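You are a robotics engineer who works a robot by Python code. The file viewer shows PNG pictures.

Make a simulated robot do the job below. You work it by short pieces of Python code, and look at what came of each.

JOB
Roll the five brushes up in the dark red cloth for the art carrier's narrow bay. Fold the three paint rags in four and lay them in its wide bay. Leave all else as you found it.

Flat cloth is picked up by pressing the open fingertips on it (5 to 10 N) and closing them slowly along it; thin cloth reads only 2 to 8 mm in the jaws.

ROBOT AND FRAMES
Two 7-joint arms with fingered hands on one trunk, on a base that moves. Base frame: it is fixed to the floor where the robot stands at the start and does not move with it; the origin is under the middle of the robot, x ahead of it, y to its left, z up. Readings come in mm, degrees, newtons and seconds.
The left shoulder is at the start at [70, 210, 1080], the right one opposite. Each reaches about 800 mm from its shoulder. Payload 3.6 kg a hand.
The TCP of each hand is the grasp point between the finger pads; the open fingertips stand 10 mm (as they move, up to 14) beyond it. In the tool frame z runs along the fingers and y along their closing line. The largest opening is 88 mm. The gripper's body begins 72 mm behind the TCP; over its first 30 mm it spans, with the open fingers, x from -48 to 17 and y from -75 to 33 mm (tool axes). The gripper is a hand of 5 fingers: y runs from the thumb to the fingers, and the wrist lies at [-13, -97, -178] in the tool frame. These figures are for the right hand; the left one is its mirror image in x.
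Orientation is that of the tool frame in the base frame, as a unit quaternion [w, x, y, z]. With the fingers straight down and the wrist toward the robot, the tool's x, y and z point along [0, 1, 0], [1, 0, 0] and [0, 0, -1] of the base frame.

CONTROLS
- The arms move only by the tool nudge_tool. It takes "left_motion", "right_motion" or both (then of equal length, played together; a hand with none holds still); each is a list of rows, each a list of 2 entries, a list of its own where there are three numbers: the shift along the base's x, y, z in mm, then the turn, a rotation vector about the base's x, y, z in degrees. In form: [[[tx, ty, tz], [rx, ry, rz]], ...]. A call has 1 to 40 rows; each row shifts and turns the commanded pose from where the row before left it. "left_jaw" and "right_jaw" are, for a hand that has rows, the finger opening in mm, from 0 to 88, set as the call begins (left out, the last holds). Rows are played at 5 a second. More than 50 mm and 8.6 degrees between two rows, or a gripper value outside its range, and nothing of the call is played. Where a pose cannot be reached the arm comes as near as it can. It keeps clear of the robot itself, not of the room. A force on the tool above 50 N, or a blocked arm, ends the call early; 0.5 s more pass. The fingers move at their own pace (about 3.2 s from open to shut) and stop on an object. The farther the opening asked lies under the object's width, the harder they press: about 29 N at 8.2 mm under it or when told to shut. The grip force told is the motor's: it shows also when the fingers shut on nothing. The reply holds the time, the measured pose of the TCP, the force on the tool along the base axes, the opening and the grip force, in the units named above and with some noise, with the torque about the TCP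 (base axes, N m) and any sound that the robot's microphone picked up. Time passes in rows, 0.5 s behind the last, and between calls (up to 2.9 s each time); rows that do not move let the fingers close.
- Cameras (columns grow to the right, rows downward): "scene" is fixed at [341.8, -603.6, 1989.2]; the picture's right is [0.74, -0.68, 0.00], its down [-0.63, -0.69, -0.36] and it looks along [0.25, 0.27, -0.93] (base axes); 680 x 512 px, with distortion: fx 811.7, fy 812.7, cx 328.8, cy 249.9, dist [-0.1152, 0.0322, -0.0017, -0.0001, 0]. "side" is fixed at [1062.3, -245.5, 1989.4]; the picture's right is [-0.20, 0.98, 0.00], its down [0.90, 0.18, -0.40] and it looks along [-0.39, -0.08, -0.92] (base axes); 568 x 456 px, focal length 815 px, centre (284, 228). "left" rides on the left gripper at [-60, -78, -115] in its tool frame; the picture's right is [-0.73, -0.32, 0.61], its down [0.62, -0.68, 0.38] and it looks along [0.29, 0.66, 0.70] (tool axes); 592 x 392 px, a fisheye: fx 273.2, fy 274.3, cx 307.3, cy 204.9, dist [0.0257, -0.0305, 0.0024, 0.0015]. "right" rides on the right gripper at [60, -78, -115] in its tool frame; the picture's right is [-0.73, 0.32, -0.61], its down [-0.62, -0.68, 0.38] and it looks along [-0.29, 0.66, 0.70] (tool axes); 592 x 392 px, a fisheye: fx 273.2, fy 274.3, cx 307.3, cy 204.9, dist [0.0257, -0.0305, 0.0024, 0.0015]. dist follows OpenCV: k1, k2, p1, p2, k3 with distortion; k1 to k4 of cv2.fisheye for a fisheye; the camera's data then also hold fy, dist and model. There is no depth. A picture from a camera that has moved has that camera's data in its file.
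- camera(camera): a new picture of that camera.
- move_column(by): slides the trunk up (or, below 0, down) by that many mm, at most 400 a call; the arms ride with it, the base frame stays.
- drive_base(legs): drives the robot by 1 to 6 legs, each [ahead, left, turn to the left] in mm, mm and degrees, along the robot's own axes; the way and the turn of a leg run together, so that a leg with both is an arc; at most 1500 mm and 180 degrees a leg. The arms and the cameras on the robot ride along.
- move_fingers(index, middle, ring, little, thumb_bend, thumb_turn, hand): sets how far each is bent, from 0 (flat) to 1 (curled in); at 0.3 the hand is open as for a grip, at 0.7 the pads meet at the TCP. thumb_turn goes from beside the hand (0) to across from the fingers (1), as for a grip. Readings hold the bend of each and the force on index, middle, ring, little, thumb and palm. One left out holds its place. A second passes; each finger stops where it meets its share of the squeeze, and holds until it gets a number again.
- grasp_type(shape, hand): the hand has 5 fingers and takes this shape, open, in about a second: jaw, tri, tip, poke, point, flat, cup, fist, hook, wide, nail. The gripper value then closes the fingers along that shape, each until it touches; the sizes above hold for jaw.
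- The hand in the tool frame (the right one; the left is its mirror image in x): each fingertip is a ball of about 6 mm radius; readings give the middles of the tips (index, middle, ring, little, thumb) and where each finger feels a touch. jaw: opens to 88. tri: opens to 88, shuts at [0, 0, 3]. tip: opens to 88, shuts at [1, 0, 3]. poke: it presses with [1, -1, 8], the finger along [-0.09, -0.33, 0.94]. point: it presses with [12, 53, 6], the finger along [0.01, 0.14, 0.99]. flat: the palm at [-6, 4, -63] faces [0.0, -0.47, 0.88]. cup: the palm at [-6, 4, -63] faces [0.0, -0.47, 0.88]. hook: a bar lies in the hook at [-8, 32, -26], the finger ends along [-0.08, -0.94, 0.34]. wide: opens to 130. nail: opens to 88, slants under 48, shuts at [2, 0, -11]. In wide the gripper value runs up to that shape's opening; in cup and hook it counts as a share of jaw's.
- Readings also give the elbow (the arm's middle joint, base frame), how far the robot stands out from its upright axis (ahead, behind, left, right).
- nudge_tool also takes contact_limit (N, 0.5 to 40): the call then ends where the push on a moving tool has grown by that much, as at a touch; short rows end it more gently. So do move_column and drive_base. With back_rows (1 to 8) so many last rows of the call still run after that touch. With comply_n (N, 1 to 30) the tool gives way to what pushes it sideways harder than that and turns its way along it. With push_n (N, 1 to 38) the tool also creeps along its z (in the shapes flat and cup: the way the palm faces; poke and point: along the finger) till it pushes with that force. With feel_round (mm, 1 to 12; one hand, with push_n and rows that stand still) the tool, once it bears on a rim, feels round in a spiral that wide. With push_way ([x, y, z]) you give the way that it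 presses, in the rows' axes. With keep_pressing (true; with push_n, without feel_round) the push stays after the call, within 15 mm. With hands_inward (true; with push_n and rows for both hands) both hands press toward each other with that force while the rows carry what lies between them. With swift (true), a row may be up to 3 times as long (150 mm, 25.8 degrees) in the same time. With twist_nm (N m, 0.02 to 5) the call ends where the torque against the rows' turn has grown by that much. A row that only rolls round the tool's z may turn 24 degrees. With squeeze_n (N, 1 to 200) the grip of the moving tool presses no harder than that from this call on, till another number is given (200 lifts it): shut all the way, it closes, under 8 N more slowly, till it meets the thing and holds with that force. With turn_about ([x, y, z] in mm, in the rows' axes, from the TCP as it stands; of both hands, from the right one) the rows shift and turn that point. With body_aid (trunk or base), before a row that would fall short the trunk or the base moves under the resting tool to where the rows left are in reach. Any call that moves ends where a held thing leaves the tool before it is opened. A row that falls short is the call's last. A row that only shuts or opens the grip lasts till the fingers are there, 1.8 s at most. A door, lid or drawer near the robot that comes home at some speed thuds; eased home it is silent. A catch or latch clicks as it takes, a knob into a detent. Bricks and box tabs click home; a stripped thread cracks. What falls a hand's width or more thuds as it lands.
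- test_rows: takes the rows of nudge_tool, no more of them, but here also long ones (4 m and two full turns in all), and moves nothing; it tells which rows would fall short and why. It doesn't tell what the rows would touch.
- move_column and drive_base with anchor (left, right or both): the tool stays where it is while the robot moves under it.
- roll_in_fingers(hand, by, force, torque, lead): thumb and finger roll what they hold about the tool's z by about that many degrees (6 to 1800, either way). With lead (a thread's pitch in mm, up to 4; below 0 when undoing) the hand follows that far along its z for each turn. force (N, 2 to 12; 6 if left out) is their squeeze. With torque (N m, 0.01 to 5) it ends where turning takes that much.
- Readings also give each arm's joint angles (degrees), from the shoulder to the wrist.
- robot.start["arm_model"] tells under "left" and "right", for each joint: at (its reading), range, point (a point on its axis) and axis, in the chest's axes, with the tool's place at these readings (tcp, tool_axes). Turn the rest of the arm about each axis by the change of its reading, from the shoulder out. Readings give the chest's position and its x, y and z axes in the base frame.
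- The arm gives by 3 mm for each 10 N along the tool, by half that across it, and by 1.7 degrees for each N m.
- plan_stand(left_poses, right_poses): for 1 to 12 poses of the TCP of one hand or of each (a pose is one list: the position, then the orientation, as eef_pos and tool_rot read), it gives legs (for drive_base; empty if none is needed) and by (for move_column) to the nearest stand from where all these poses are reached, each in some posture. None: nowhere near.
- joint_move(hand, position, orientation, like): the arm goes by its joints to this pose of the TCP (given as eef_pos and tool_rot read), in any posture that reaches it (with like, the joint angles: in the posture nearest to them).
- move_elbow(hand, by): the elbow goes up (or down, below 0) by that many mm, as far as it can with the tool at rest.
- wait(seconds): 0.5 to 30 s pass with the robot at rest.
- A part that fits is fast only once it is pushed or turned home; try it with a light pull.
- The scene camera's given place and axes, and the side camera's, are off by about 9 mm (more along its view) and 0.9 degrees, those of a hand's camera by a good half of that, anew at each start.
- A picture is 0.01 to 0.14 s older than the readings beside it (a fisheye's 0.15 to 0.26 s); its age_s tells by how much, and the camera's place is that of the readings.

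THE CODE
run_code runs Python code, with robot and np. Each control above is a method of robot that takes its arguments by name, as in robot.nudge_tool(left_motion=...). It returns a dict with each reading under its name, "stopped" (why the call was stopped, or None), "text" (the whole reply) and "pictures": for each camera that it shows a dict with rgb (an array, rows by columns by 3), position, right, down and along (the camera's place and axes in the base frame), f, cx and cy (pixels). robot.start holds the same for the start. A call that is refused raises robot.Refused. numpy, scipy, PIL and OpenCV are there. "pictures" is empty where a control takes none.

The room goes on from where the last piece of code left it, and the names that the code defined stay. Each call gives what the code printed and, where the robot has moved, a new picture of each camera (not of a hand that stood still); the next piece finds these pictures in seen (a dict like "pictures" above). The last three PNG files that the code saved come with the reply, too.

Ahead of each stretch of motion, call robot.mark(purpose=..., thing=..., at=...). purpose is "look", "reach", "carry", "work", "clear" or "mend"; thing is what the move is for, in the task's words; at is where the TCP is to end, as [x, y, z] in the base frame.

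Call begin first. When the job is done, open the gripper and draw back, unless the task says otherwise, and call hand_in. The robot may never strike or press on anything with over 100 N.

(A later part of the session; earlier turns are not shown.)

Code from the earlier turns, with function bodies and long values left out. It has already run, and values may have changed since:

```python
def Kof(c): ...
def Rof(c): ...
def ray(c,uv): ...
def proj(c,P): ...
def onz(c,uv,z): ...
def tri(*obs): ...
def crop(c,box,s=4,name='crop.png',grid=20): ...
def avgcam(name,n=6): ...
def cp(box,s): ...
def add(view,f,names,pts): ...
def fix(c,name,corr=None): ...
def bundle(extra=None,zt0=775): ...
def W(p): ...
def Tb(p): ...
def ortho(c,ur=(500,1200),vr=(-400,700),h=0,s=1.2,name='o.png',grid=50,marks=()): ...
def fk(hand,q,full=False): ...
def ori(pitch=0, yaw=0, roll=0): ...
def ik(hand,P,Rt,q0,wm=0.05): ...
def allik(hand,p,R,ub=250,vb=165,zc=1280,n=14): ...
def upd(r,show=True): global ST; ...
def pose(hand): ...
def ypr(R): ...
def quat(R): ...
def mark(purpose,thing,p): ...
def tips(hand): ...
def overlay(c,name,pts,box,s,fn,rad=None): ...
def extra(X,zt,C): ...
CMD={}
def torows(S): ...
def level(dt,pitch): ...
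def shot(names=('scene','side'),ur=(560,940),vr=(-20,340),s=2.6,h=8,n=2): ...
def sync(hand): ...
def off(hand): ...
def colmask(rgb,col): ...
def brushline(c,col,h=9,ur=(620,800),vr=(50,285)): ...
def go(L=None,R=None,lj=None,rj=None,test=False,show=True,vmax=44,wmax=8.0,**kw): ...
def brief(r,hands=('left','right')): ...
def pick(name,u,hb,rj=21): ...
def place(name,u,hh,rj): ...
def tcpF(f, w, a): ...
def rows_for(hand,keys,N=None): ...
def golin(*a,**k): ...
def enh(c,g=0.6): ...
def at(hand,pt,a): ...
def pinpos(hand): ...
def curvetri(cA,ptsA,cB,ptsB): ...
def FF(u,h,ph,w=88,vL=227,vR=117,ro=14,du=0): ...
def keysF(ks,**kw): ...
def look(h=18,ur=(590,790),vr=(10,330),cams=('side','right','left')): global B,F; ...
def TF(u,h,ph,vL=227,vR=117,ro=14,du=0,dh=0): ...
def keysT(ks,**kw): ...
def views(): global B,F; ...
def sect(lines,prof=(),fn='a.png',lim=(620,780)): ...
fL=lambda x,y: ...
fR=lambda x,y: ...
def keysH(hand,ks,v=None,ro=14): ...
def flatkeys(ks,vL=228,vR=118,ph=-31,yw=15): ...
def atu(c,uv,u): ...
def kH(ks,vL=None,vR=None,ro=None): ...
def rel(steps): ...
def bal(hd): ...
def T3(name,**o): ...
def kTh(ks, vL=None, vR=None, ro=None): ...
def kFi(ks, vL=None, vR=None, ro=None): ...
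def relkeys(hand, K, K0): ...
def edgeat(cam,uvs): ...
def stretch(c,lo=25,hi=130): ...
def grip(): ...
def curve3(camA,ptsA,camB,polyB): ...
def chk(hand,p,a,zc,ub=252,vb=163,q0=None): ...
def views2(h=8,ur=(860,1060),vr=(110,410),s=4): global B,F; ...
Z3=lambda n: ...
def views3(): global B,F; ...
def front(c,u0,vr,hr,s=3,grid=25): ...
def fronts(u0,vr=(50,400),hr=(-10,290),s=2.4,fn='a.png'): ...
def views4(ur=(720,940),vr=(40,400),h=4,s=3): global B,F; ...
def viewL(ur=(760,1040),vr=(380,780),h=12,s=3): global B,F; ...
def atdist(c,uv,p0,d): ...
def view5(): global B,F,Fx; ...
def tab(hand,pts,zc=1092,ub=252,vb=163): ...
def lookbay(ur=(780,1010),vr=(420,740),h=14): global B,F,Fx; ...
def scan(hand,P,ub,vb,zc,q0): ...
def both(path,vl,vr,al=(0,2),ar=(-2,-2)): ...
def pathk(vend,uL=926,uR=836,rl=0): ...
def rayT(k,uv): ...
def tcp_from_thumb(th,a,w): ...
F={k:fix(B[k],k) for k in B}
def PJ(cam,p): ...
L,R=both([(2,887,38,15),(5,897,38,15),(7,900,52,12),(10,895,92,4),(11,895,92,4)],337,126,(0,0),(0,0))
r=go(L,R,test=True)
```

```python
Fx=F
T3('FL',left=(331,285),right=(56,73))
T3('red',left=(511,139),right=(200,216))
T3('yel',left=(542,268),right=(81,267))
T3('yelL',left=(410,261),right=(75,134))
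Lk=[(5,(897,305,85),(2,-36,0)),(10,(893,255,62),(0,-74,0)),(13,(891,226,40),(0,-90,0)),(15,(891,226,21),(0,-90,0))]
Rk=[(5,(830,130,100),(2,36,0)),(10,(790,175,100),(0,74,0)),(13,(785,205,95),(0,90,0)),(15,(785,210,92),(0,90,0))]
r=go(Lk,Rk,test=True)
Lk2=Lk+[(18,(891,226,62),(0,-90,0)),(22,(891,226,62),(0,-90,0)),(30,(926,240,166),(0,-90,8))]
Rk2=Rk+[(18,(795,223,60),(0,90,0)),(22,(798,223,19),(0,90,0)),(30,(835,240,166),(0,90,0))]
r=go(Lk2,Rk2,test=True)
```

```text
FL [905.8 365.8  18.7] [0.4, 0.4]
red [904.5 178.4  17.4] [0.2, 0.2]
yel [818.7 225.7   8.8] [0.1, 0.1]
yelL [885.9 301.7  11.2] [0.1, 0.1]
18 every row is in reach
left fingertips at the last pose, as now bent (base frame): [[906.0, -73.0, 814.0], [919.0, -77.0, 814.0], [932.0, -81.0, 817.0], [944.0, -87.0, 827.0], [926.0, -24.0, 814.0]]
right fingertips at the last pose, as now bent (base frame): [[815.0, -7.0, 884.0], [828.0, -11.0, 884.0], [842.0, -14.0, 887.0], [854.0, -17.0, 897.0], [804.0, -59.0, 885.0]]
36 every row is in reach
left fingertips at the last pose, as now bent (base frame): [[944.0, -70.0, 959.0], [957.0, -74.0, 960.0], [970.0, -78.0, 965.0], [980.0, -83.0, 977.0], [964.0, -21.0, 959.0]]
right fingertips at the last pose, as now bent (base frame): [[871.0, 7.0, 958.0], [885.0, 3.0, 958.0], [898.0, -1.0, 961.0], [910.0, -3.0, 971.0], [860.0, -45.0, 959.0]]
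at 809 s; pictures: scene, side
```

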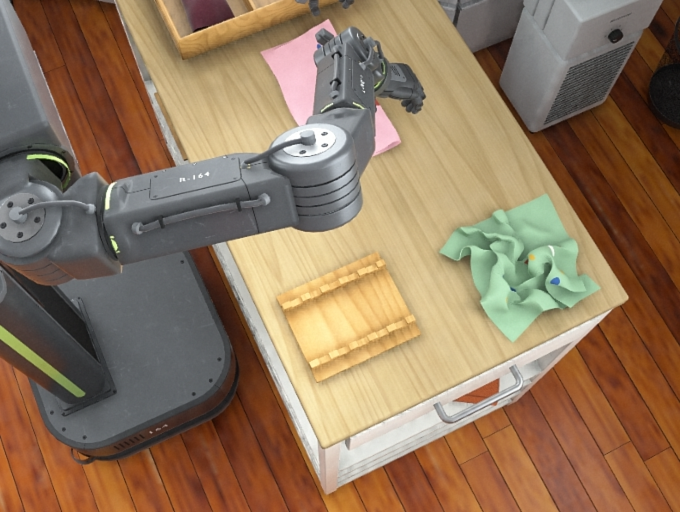

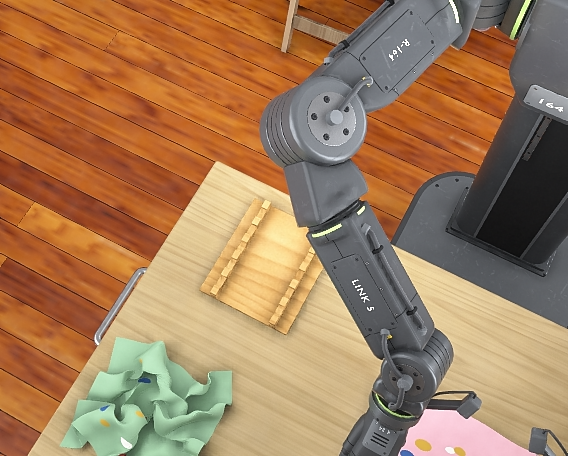

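```python
mark('reach','pink paint rag',(887,226,26))
Lk=[(5,(895,305,85),(2,-36,0)),(10,(890,255,62),(0,-74,0)),(13,(887,227,42),(0,-90,0)),(15,(887,226,27),(0,-90,0)),(16,(887,226,27),(0,-90,0))]
Rk=[(5,(830,130,100),(2,36,0)),(10,(790,175,100),(0,74,0)),(13,(785,205,95),(0,90,0)),(15,(785,212,90),(0,90,0)),(16,(785,212,90),(0,90,0))]
r=go(Lk,Rk,test=True)
if 'every row' in r['text']:
    go(Lk,Rk,lj=60,rj=56)
    views4((730,950),(60,400),7,3)
    print(tips('left'))
```

```text
19 every row is in reach
left fingertips at the last pose, as now bent (base frame): [[902.0, -71.0, 820.0], [915.0, -76.0, 820.0], [929.0, -80.0, 823.0], [940.0, -85.0, 833.0], [922.0, -22.0, 820.0]]
right fingertips at the last pose, as now bent (base frame): [[815.0, -6.0, 882.0], [829.0, -10.0, 882.0], [842.0, -13.0, 885.0], [854.0, -16.0, 895.0], [804.0, -58.0, 883.0]]
t 812.9 stopped None
 L p [887.2 225.5  26.7] pyr [  0.1 -89.9  -0.2] F [ 1.4 -0.4  1.4] w 62.4 g 0.1 ff [0.0, 0.1, 0.0, 0.1, 0.0, 0.0] q [72, 16, -92, 50, 117, -56, -71] touch None
 R p [785.5 210.7  88.7] pyr [-0.1 90.2  0.1] F [ 1.  -1.3 -0.1] w 54.5 g 0.0 ff [0.1, 0.0, 0.0, 0.1, 0.0, 0.1] q [87, 25, -108, 90, 110, -38, -38] touch None
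[[882.3 189.6  22.7]
 [896.8 189.7  23.8]
 [909.5 189.   25.2]
 [922.5 188.   37.1]
 [887.1 262.2  23.2]]
at 813 s; pictures: scene, right, left, side, c.png, b.png, a.png
```

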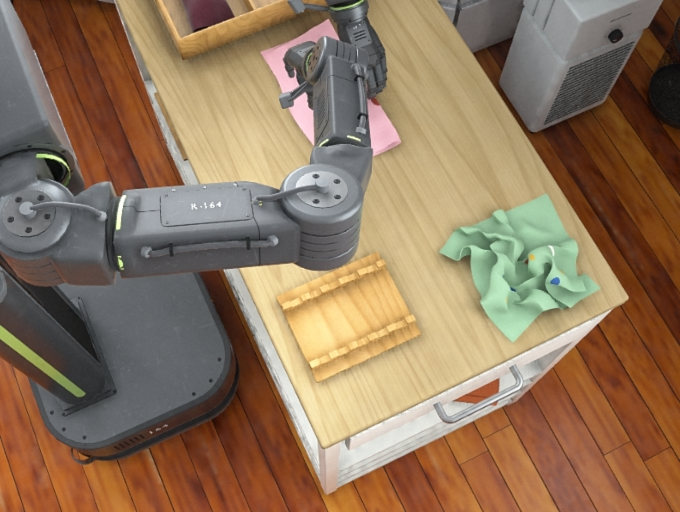

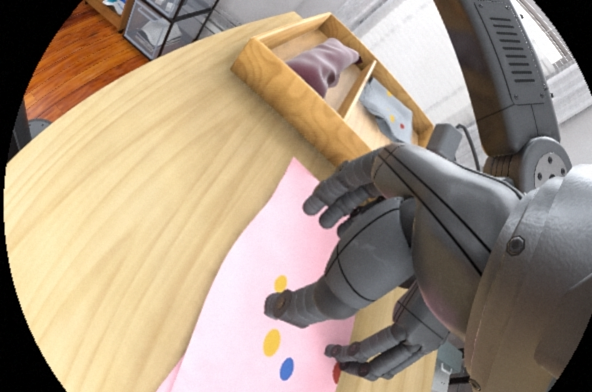

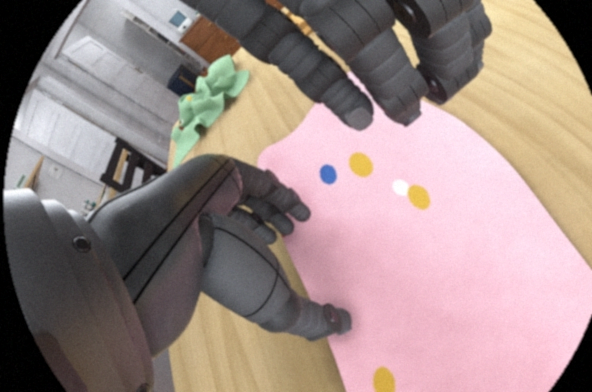

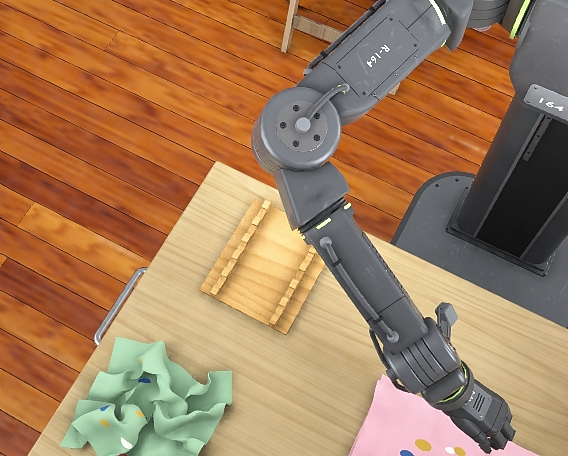

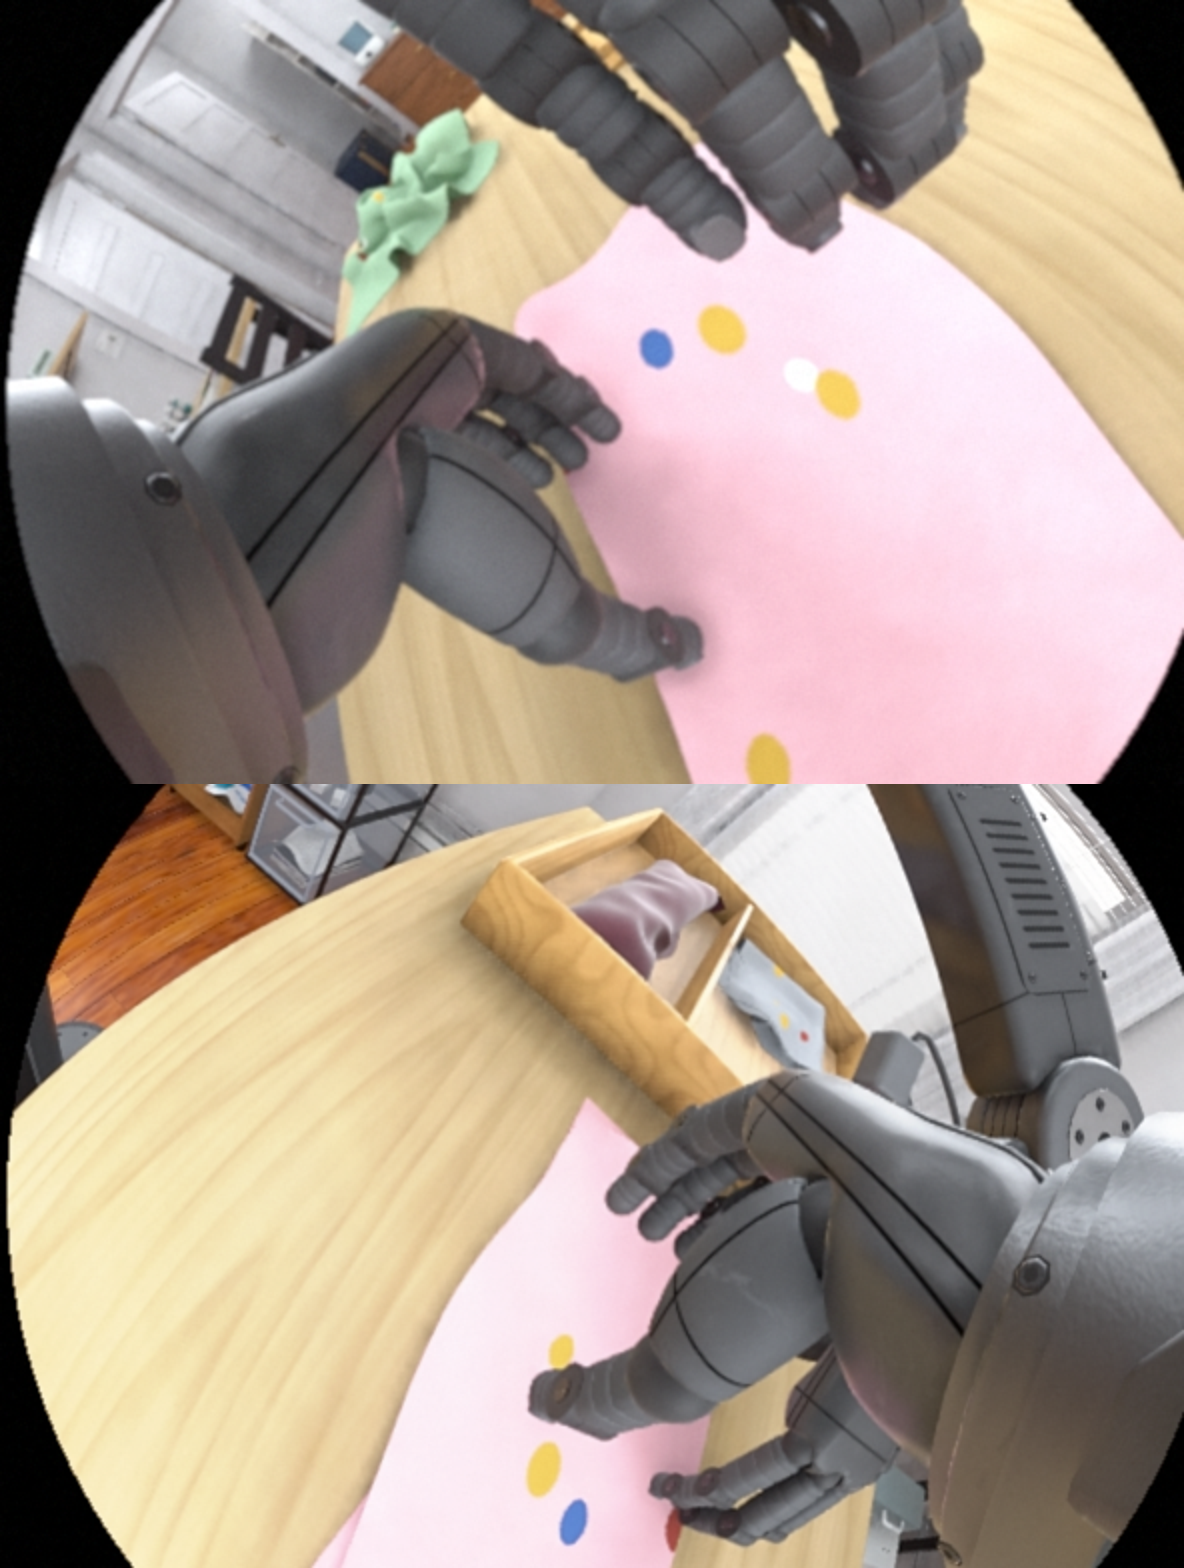

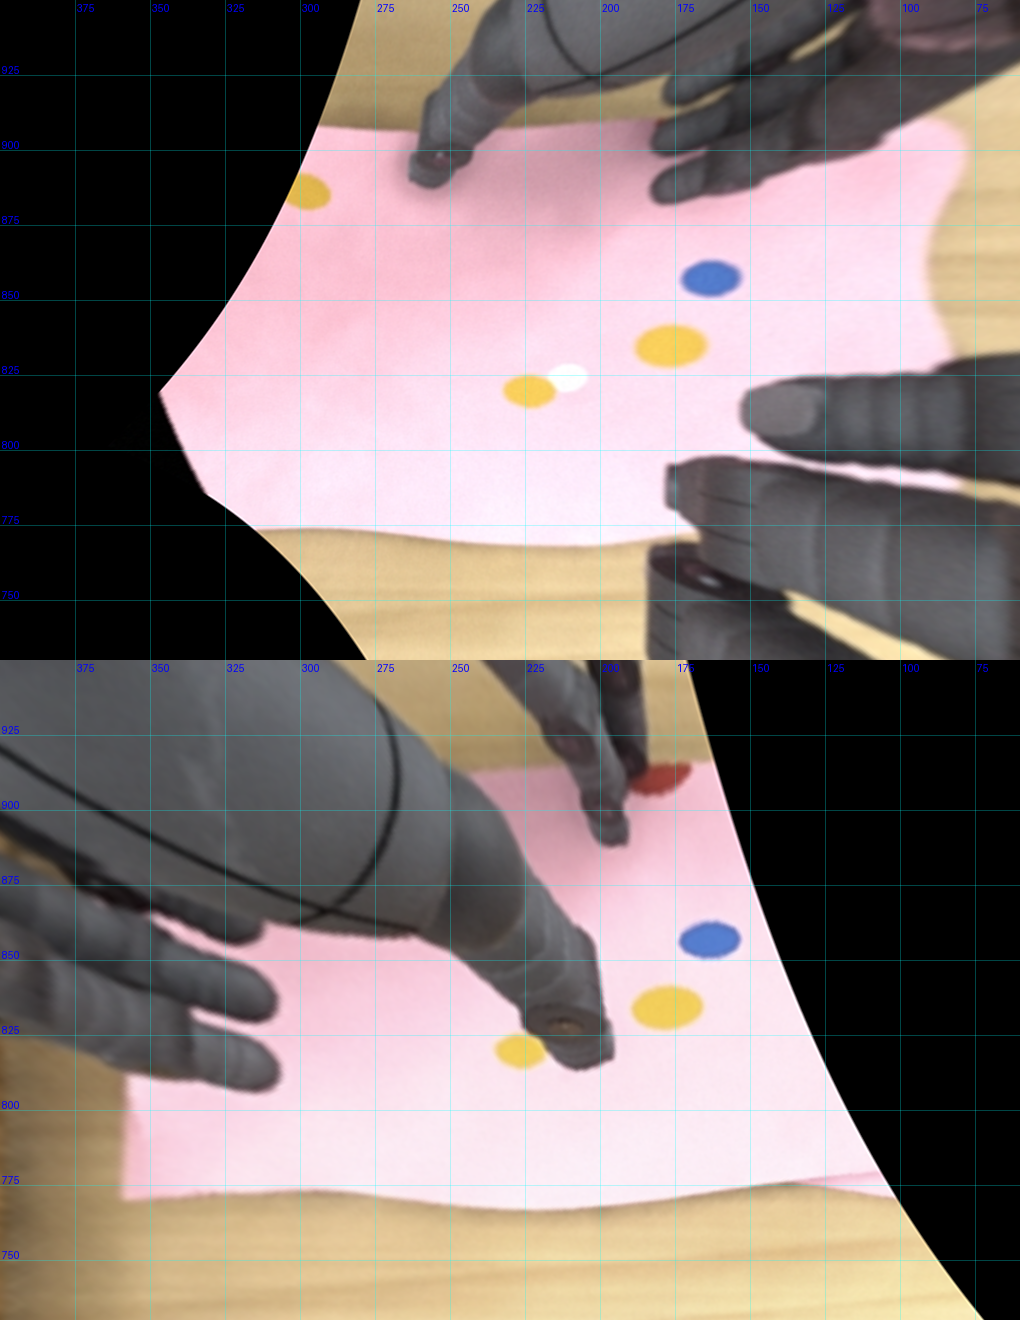

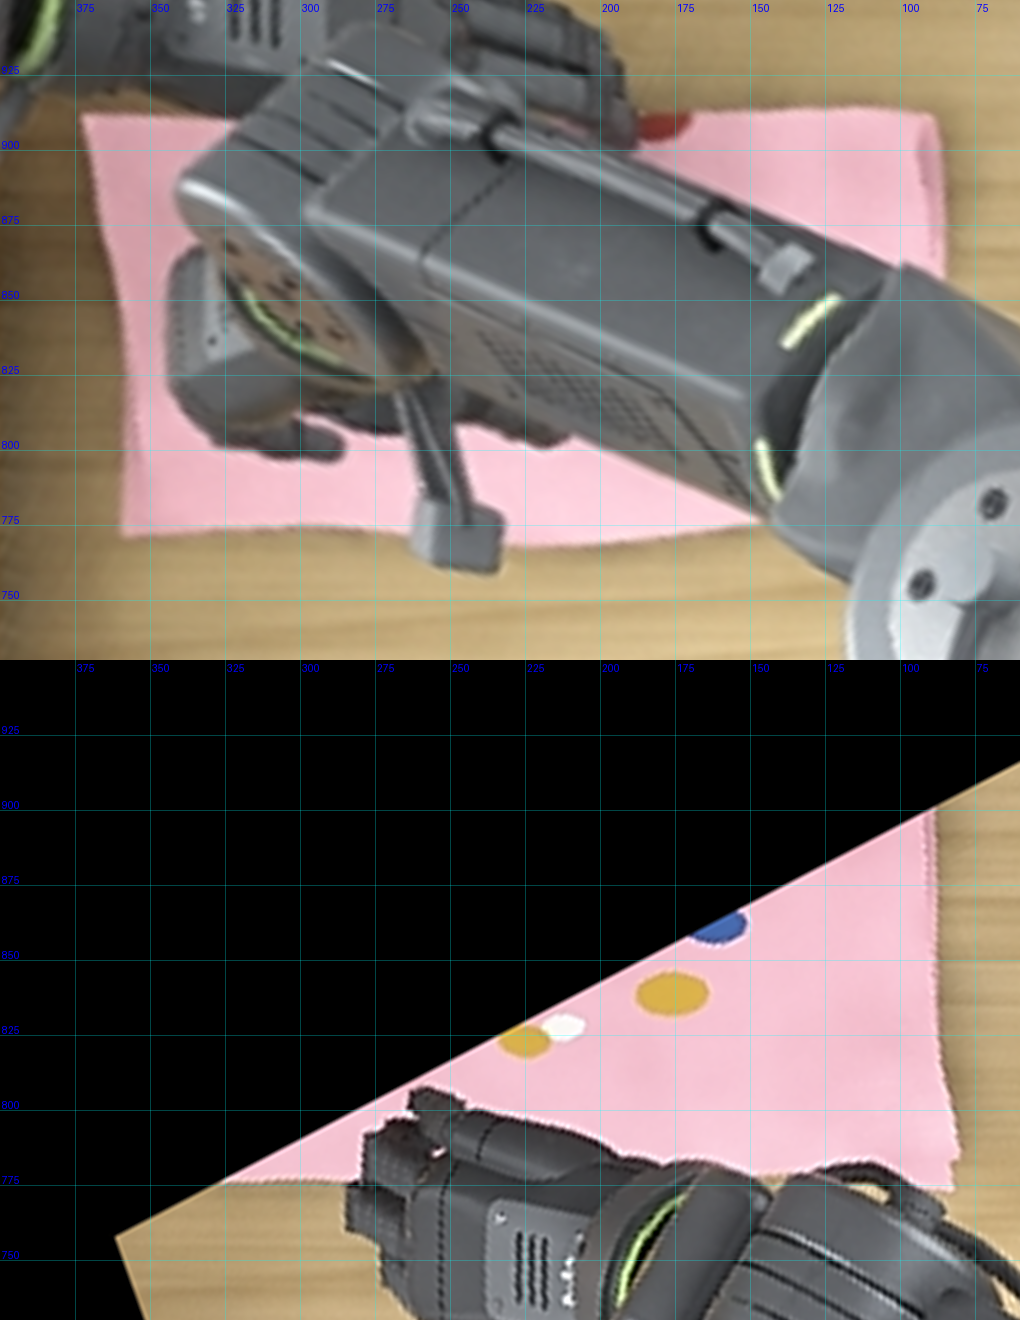

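```python
mark('reach','pink paint rag',(887,226,18))
r=robot.nudge_tool(left_motion=rel([(0,0,-3),(0,0,-2.5),(0,0,-1.5),(0,0,-1)])+Z3(3),push_n=6.5); upd(r,False); brief(r,['left']); sync('left')
```

```text
t 814.9 stopped None
 L p [887.9 225.8  17.3] pyr [  0.2 -89.9  -0.1] F [0.4 0.1 3.2] w 34.1 g 1.4 ff [0.0, 0.1, 0.0, 0.1, 0.0, 0.1] q [70, 15, -92, 47, 117, -56, -73] touch None
at 815 s; pictures: scene, left, side
```

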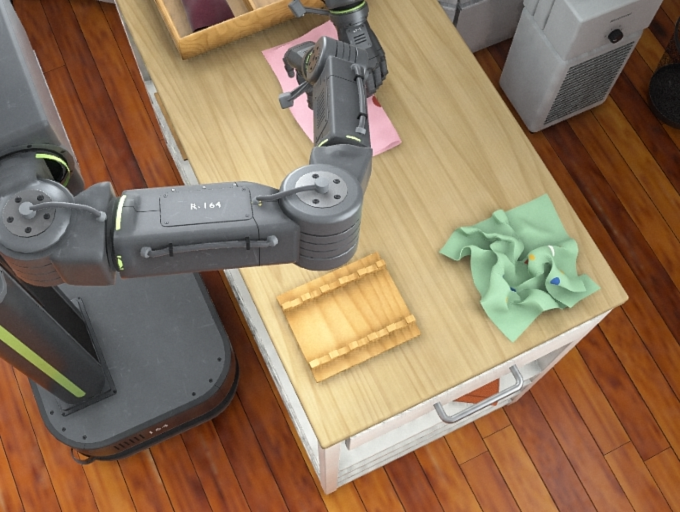

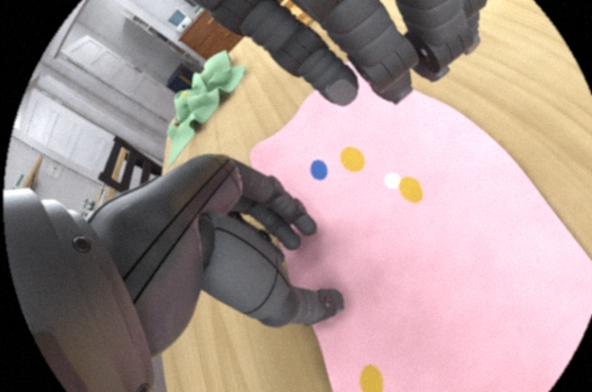

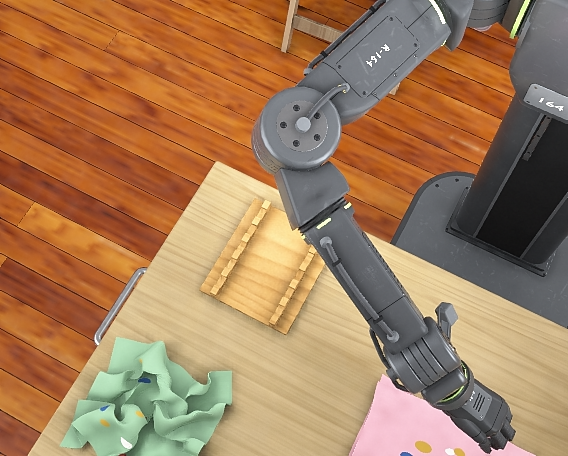

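```python
print(r['text'][:2500])
print(tips('left'))
views4((730,950),(60,400),7,3)
```

```text
t: 814.9
left_eef_pos: [914.9, -48.5, 813.3]
left_tool_rot: [-0.002, 0.989, -0.15, -0.001]
left_contact_force: [0.4, 0.0, 3.2]
left_mean force: [0.85, -0.11, 2.15]
left_moment: [0.13, 0.02, -0.03]
left_gripper_width: 34.1
left_gripper_force: 1.4
left_shape: jaw
left_bend: [0.54, 0.55, 0.59, 0.59, 0.54, 1.0]
left_finger forces: [0.0, 0.1, 0.0, 0.1, 0.0, 0.1]
left_fingertips: [[-4.9, 22.9, 4.2], [8.4, 22.8, 2.9], [23.2, 18.5, 0.7], [36.3, 20.7, -9.6], [0.2, -26.2, 2.3]]
left_joint angles: [70.4, 15.2, -91.7, 47.3, 117.4, -55.9, -72.9]
left_elbow: [757.0, 237.0, 1087.0]
right_eef_pos: [812.4, -32.4, 884.8]
right_tool_rot: [-0.001, 0.15, 0.989, 0.001]
right_contact_force: [0.6, -1.6, -0.1]
right_mean force: [0.54, -1.54, -0.14]
right_moment: [0.2, 0.05, 0.06]
right_gripper_width: 54.5
right_gripper_force: 0.1
right_shape: jaw
right_bend: [0.45, 0.45, 0.45, 0.45, 0.46, 0.99]
right_finger forces: [0.0, 0.1, 0.0, 0.0, 0.0, 0.0]
right_fingertips: [[5.1, 34.2, 3.3], [-8.9, 34.2, 2.8], [-22.8, 34.7, 0.2], [-35.4, 35.1, -10.2], [0.1, -36.0, 1.7]]
right_joint angles: [86.7, 24.8, -108.2, 89.7, 110.2, -38.2, -38.4]
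right_elbow: [590.0, -314.0, 1163.0]
left joints allow a turn about the tool's z of: [10.0, -30.0]
trunk travel left (down, up): [-723.0, 217.0]
robot x, y, heading: [340.2, 92.0, -17.1]
stands out: [650.0, 270.0, 330.0, 390.0]
chest position: [343.5, 90.6, 1188.9]
chest axes: [[0.9552, -0.2958, -0.0033], [0.2958, 0.9552, 0.0001], [0.0031, -0.001, 1.0]]
[[883.  202.9  13. ]
 [896.3 203.   14.3]
 [911.1 207.3  16.5]
 [924.3 205.1  26.7]
 [888.1 252.   15.1]]
at 815 s; pictures: c.png, b.png, a.png
```

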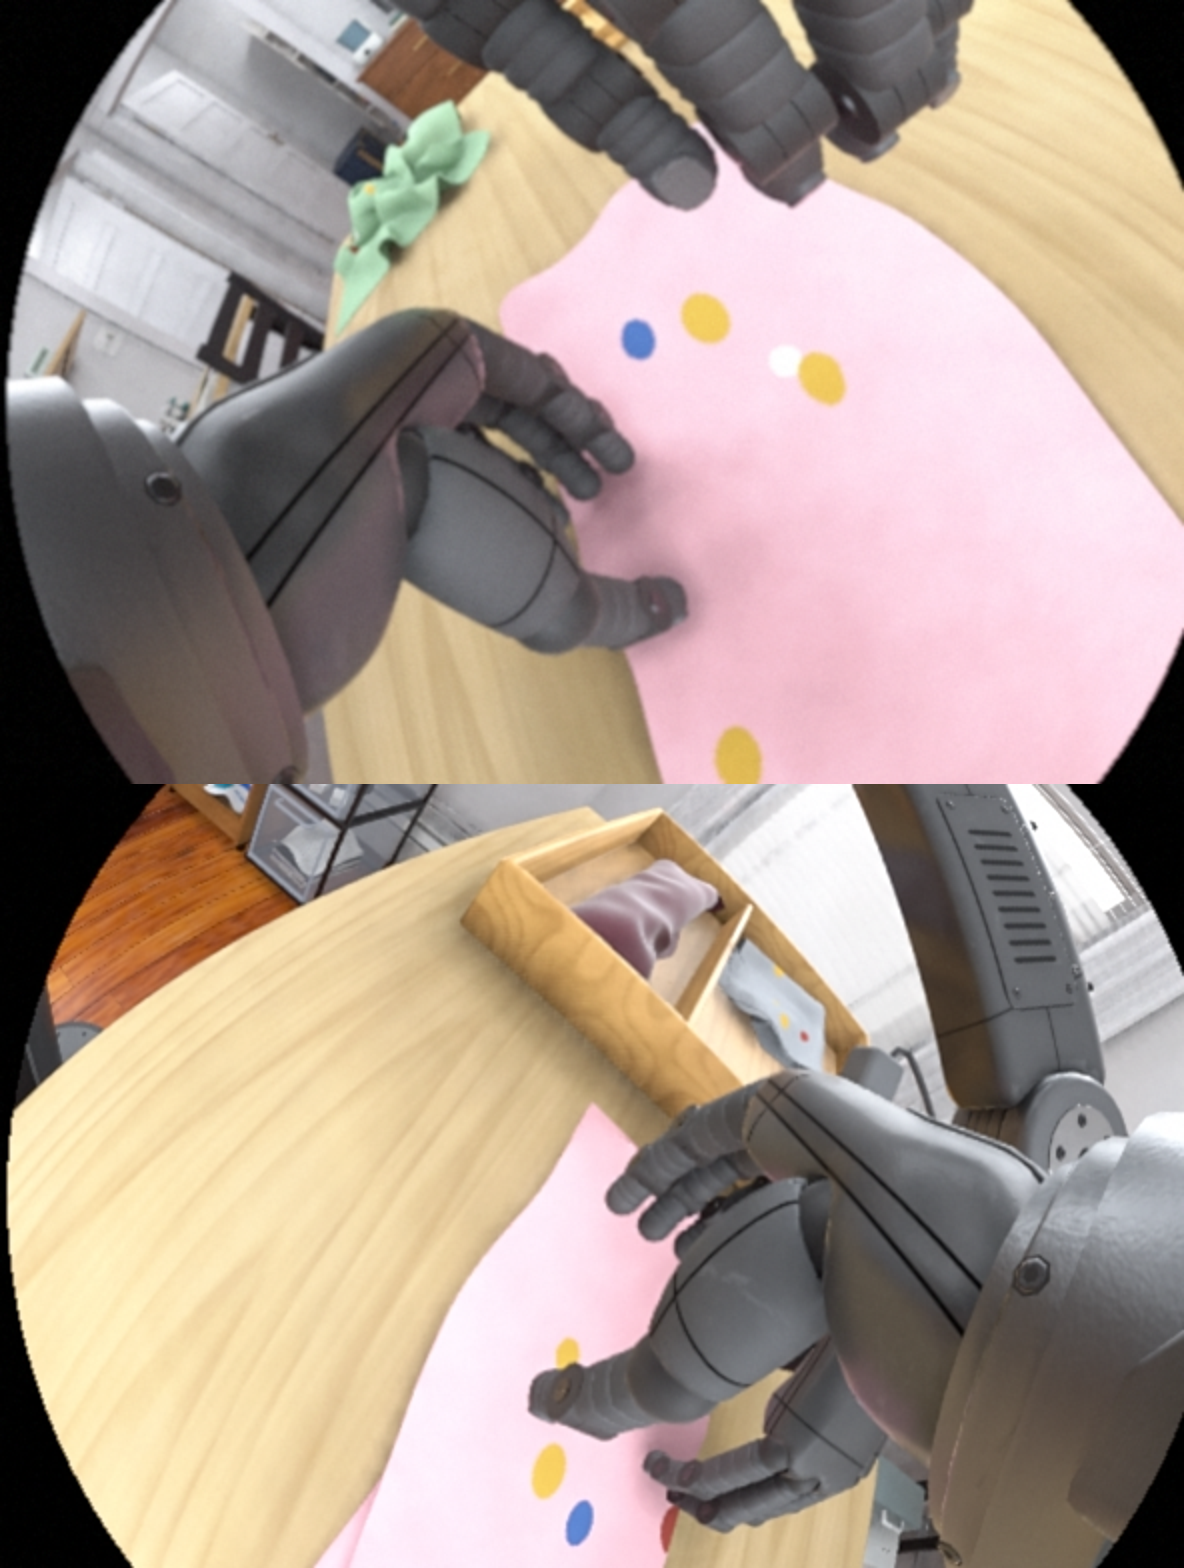

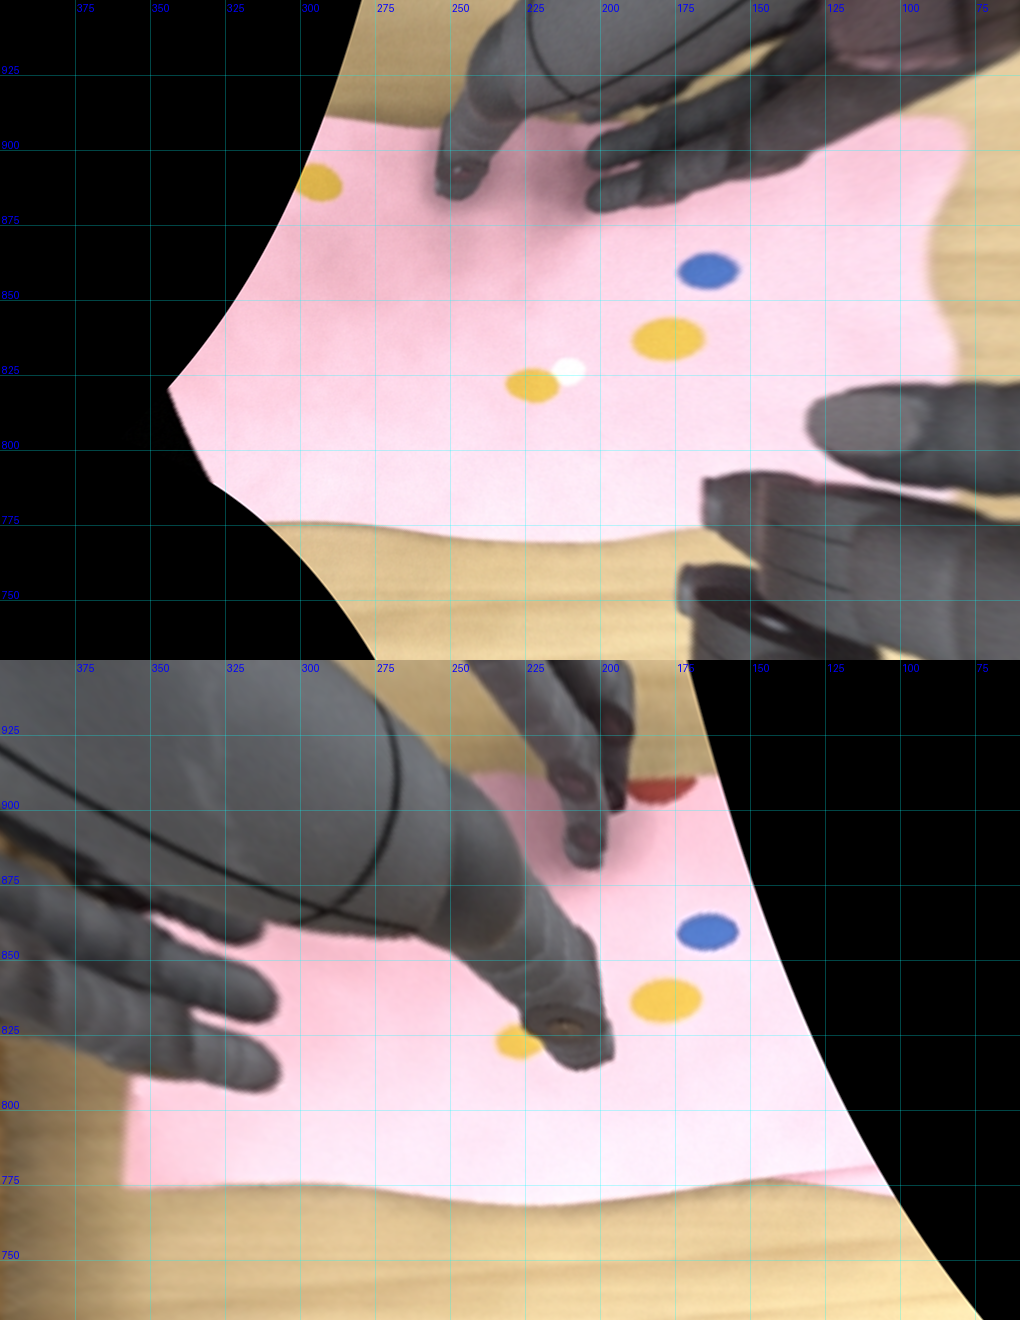

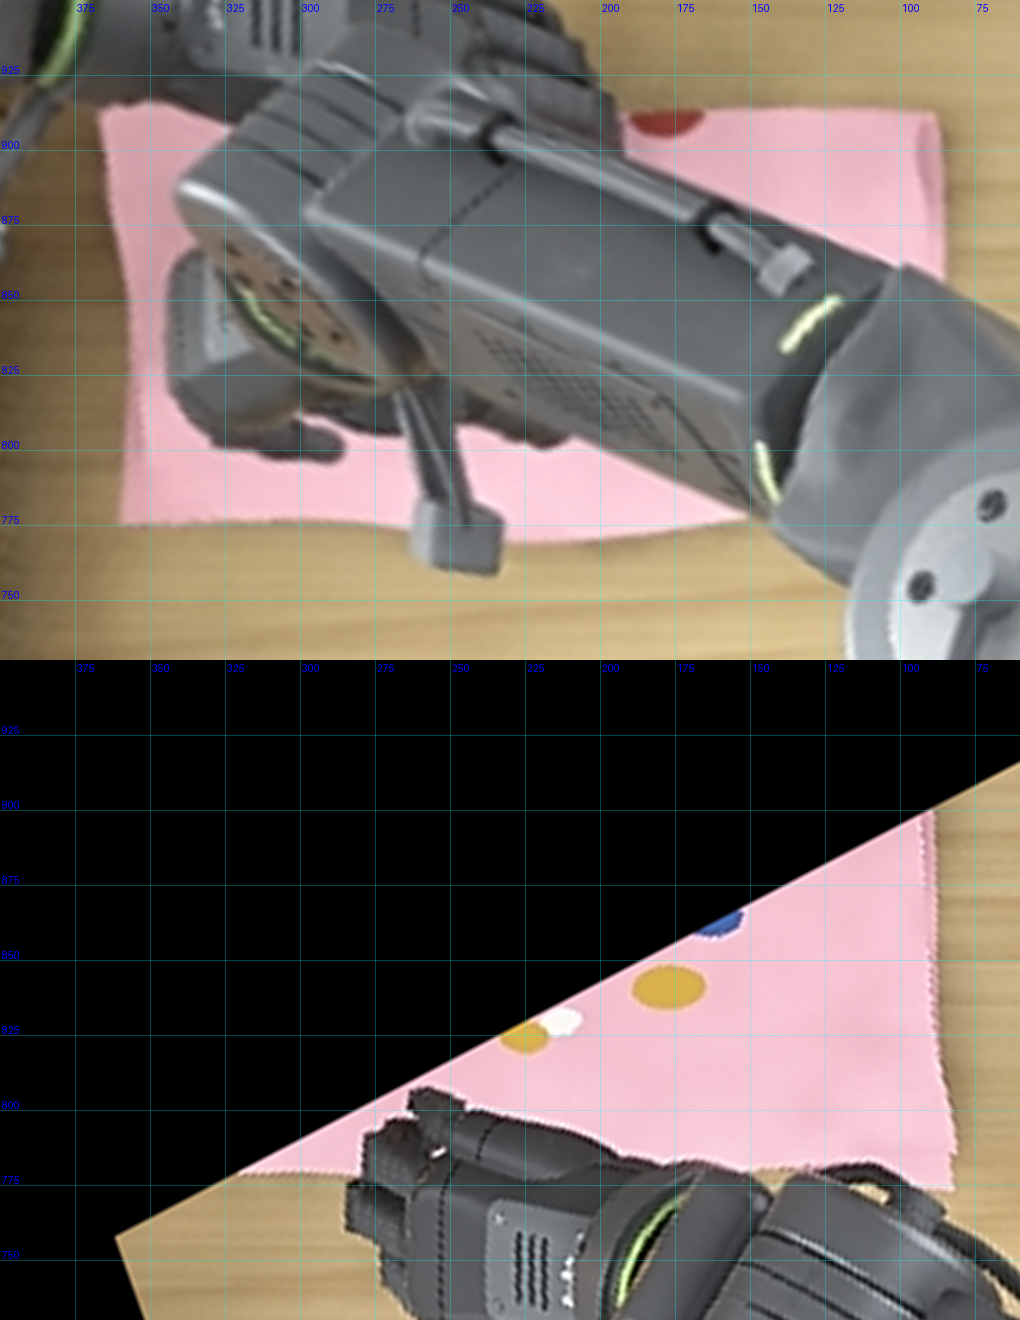

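```python
mark('mend','pink paint rag',(887,226,18))
r=robot.nudge_tool(left_motion=rel([(0,0,4),(0,0,3)])+Z3(5),left_jaw=60); upd(r,False); brief(r,['left']); sync('left')
print(r['text'][:200], Z3(1), rel([(0,0,1)]))
```

```text
t 816.7 stopped None
 L p [887.5 225.7  23.2] pyr [  0.1 -89.9  -0.2] F [ 0.8 -0.4  1.1] w 62.2 g 0.1 ff [0.0, 0.0, 0.0, 0.0, 0.0, 0.0] q [71, 16, -92, 49, 117, -56, -72] touch None
t: 816.7
left_eef_pos: [914.5, -48.4, 819.2]
left_tool_rot: [-0.001, 0.989, -0.15, -0.002]
left_contact_force: [0.6, -0.6, 1.1]
left_mean force: [0.76, -0.54, 0.81]
left_moment: [0.12, 0.03, -0.06]
le [[[0, 0, 0], [0, 0, 0]]] [[[np.float64(0.0), np.float64(0.0), np.float64(0.9999999999999999)], [np.float64(0.0), np.float64(0.0), np.float64(0.0)]]]
at 817 s; pictures: scene, left, side
```

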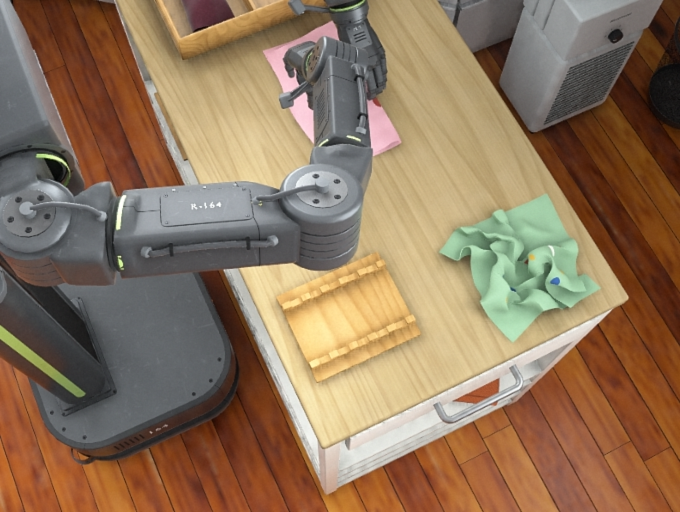

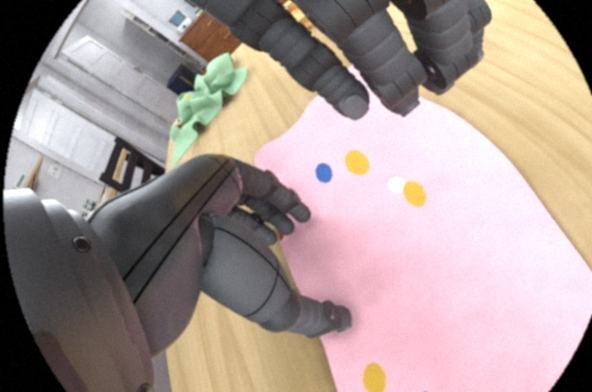

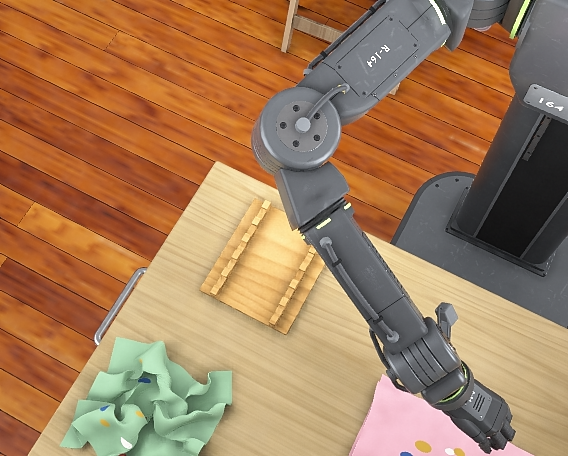

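```python
mark('reach','pink paint rag',(887,226,17))
r=robot.nudge_tool(left_motion=rel([(0,0,-2.5),(0,0,-2),(0,0,-1.5)])+Z3(3),left_jaw=60,push_n=6.5); upd(r,False); brief(r,['left']); sync('left')
```

```text
t 818.4 stopped None
 L p [887.5 225.2  15.9] pyr [ -0.  -89.9  -0.2] F [-0.5  0.8  3.1] w 58.3 g 0.1 ff [0.0, 0.0, 0.0, 0.0, 0.1, 0.1] q [70, 15, -91, 47, 117, -56, -73] touch None
at 818 s; pictures: scene, left, side
```

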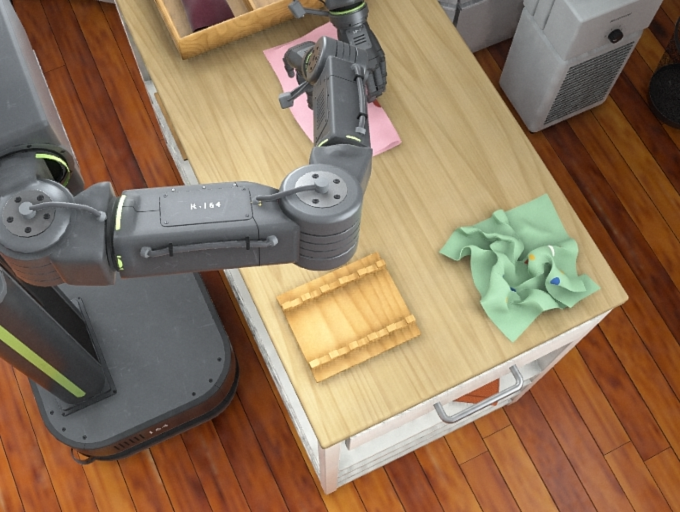

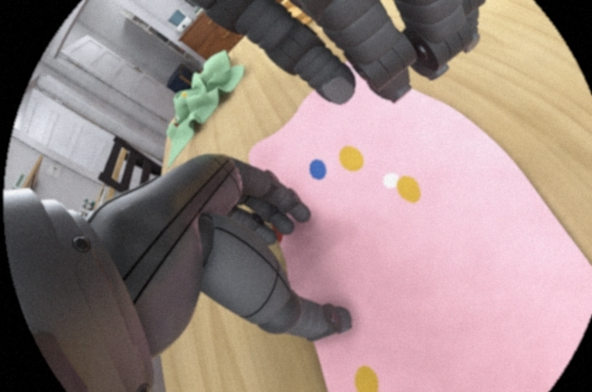

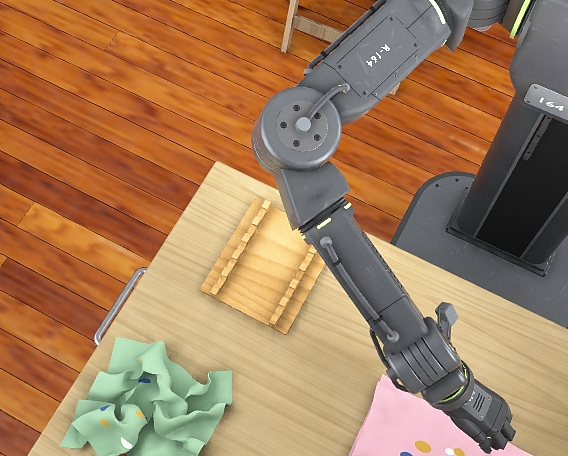

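```python
print(r.get('left_mean force'))
r=robot.nudge_tool(left_motion=rel([(0,0,-0.7)])+Z3(3),left_jaw=60,push_n=7); upd(r,False); brief(r,['left']); sync('left'); print(r.get('left_mean force'), r['left_moment'])
```

```text
[-0.05, 0.48, 2.19]
t 819.4 stopped None
 L p [887.5 225.1  15.8] pyr [ -0.1 -89.9  -0.1] F [-1.9  0.4  8. ] w 61.2 g 0.1 ff [0.1, 0.0, 0.0, 0.1, 0.0, 0.0] q [70, 15, -91, 47, 117, -56, -74] touch None
[-1.0, 1.18, 7.13] [-0.1, -0.06, 0.0]
at 819 s; pictures: scene, left, side
```

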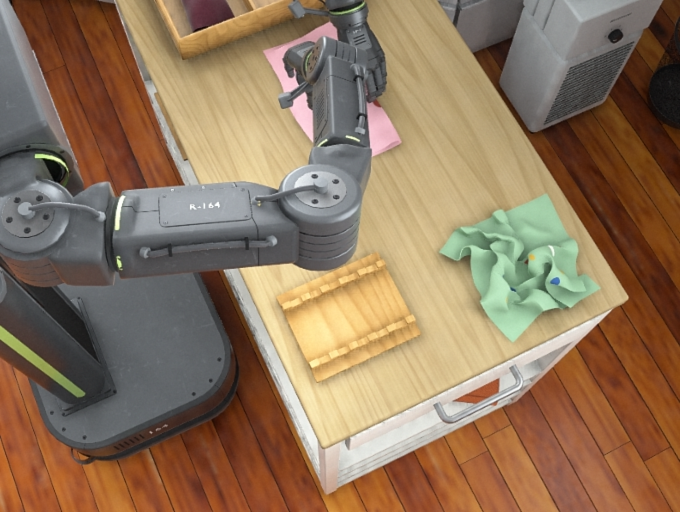

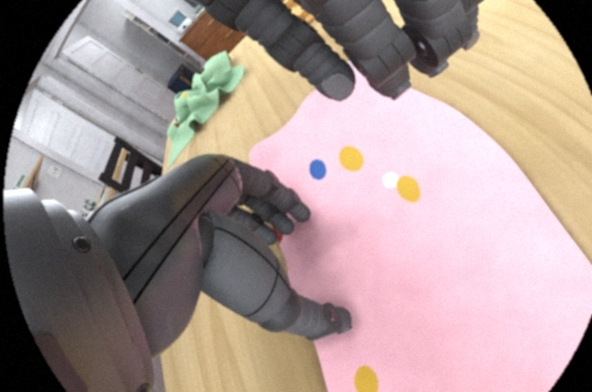

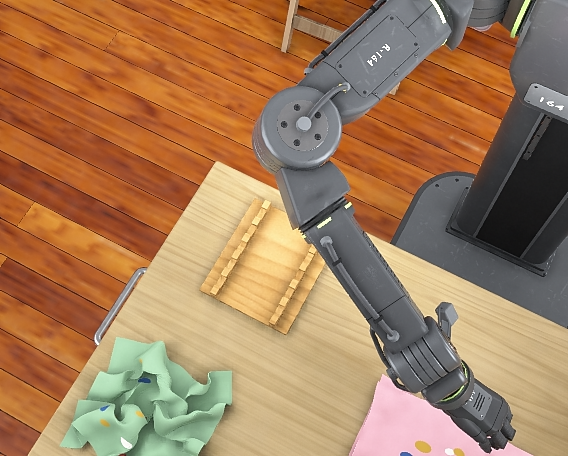

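```python
p=CMD['left'][0].copy()
r=go([(2,tuple(p+[0,0,0.3]),(-1.6,-90,0)),(4,tuple(p+[0,0,0.3]),(-1.6,-90,0))],None,lj=60,push_n=7); print(r.get('left_mean force'), r['left_moment']); print(tips('left'))
```

```text
t 820.4 stopped None
 L p [887.8 225.3  15.7] pyr [ -1.5 -90.    0.2] F [-1.   0.2  6.6] w 59.5 g 0.1 ff [0.1, 0.0, 0.1, 0.1, 0.0, 0.0] q [69, 16, -90, 47, 118, -56, -75] touch None
[-0.64, 0.56, 6.89] [0.19, -0.08, 0.03]
[[883.2 188.8  12.6]
 [897.5 189.2  12.4]
 [910.5 188.8  15.9]
 [924.1 188.2  28. ]
 [887.5 262.   13.1]]
at 820 s; pictures: scene, side
```

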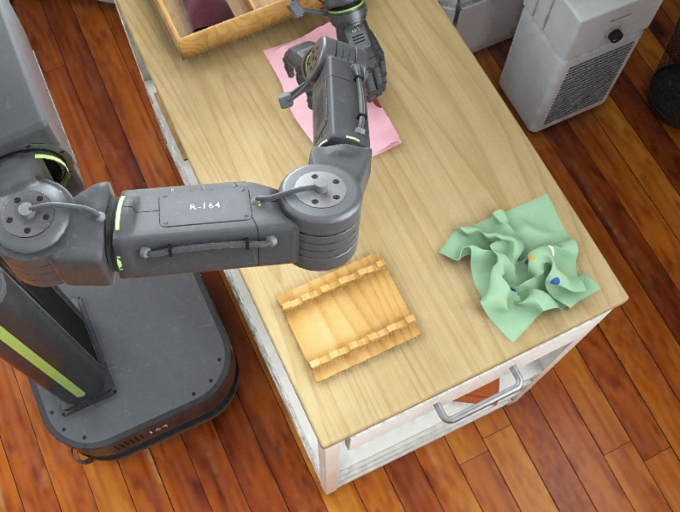

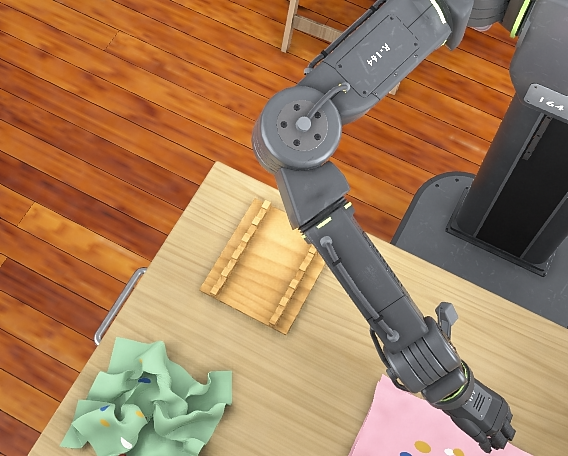

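```python
r=robot.nudge_tool(left_motion=Z3(8),left_jaw=19,push_n=7); upd(r,False); brief(r,['left']); sync('left'); print(r.get('left_mean force'), r['left_moment']); print(tips('left'))
views4((730,950),(60,400),7,3)
```

```text
t 823.0 stopped None
 L p [887.4 224.2  15.5] pyr [ -1.7 -90.    0.3] F [ 0.1 -2.2  8.2] w 6.0 g 1.2 ff [0.0, 0.0, 0.0, 0.0, 0.0, 0.1] q [69, 16, -90, 47, 118, -56, -75] touch None
[-0.7, -1.38, 5.89] [0.07, -0.08, 0.0]
[[882.3 219.5  11.8]
 [895.8 217.3  12.7]
 [910.3 224.1  14.8]
 [924.1 222.7  26.1]
 [886.5 235.2  13.3]]
at 823 s; pictures: scene, left, side, c.png, b.png, a.png
```

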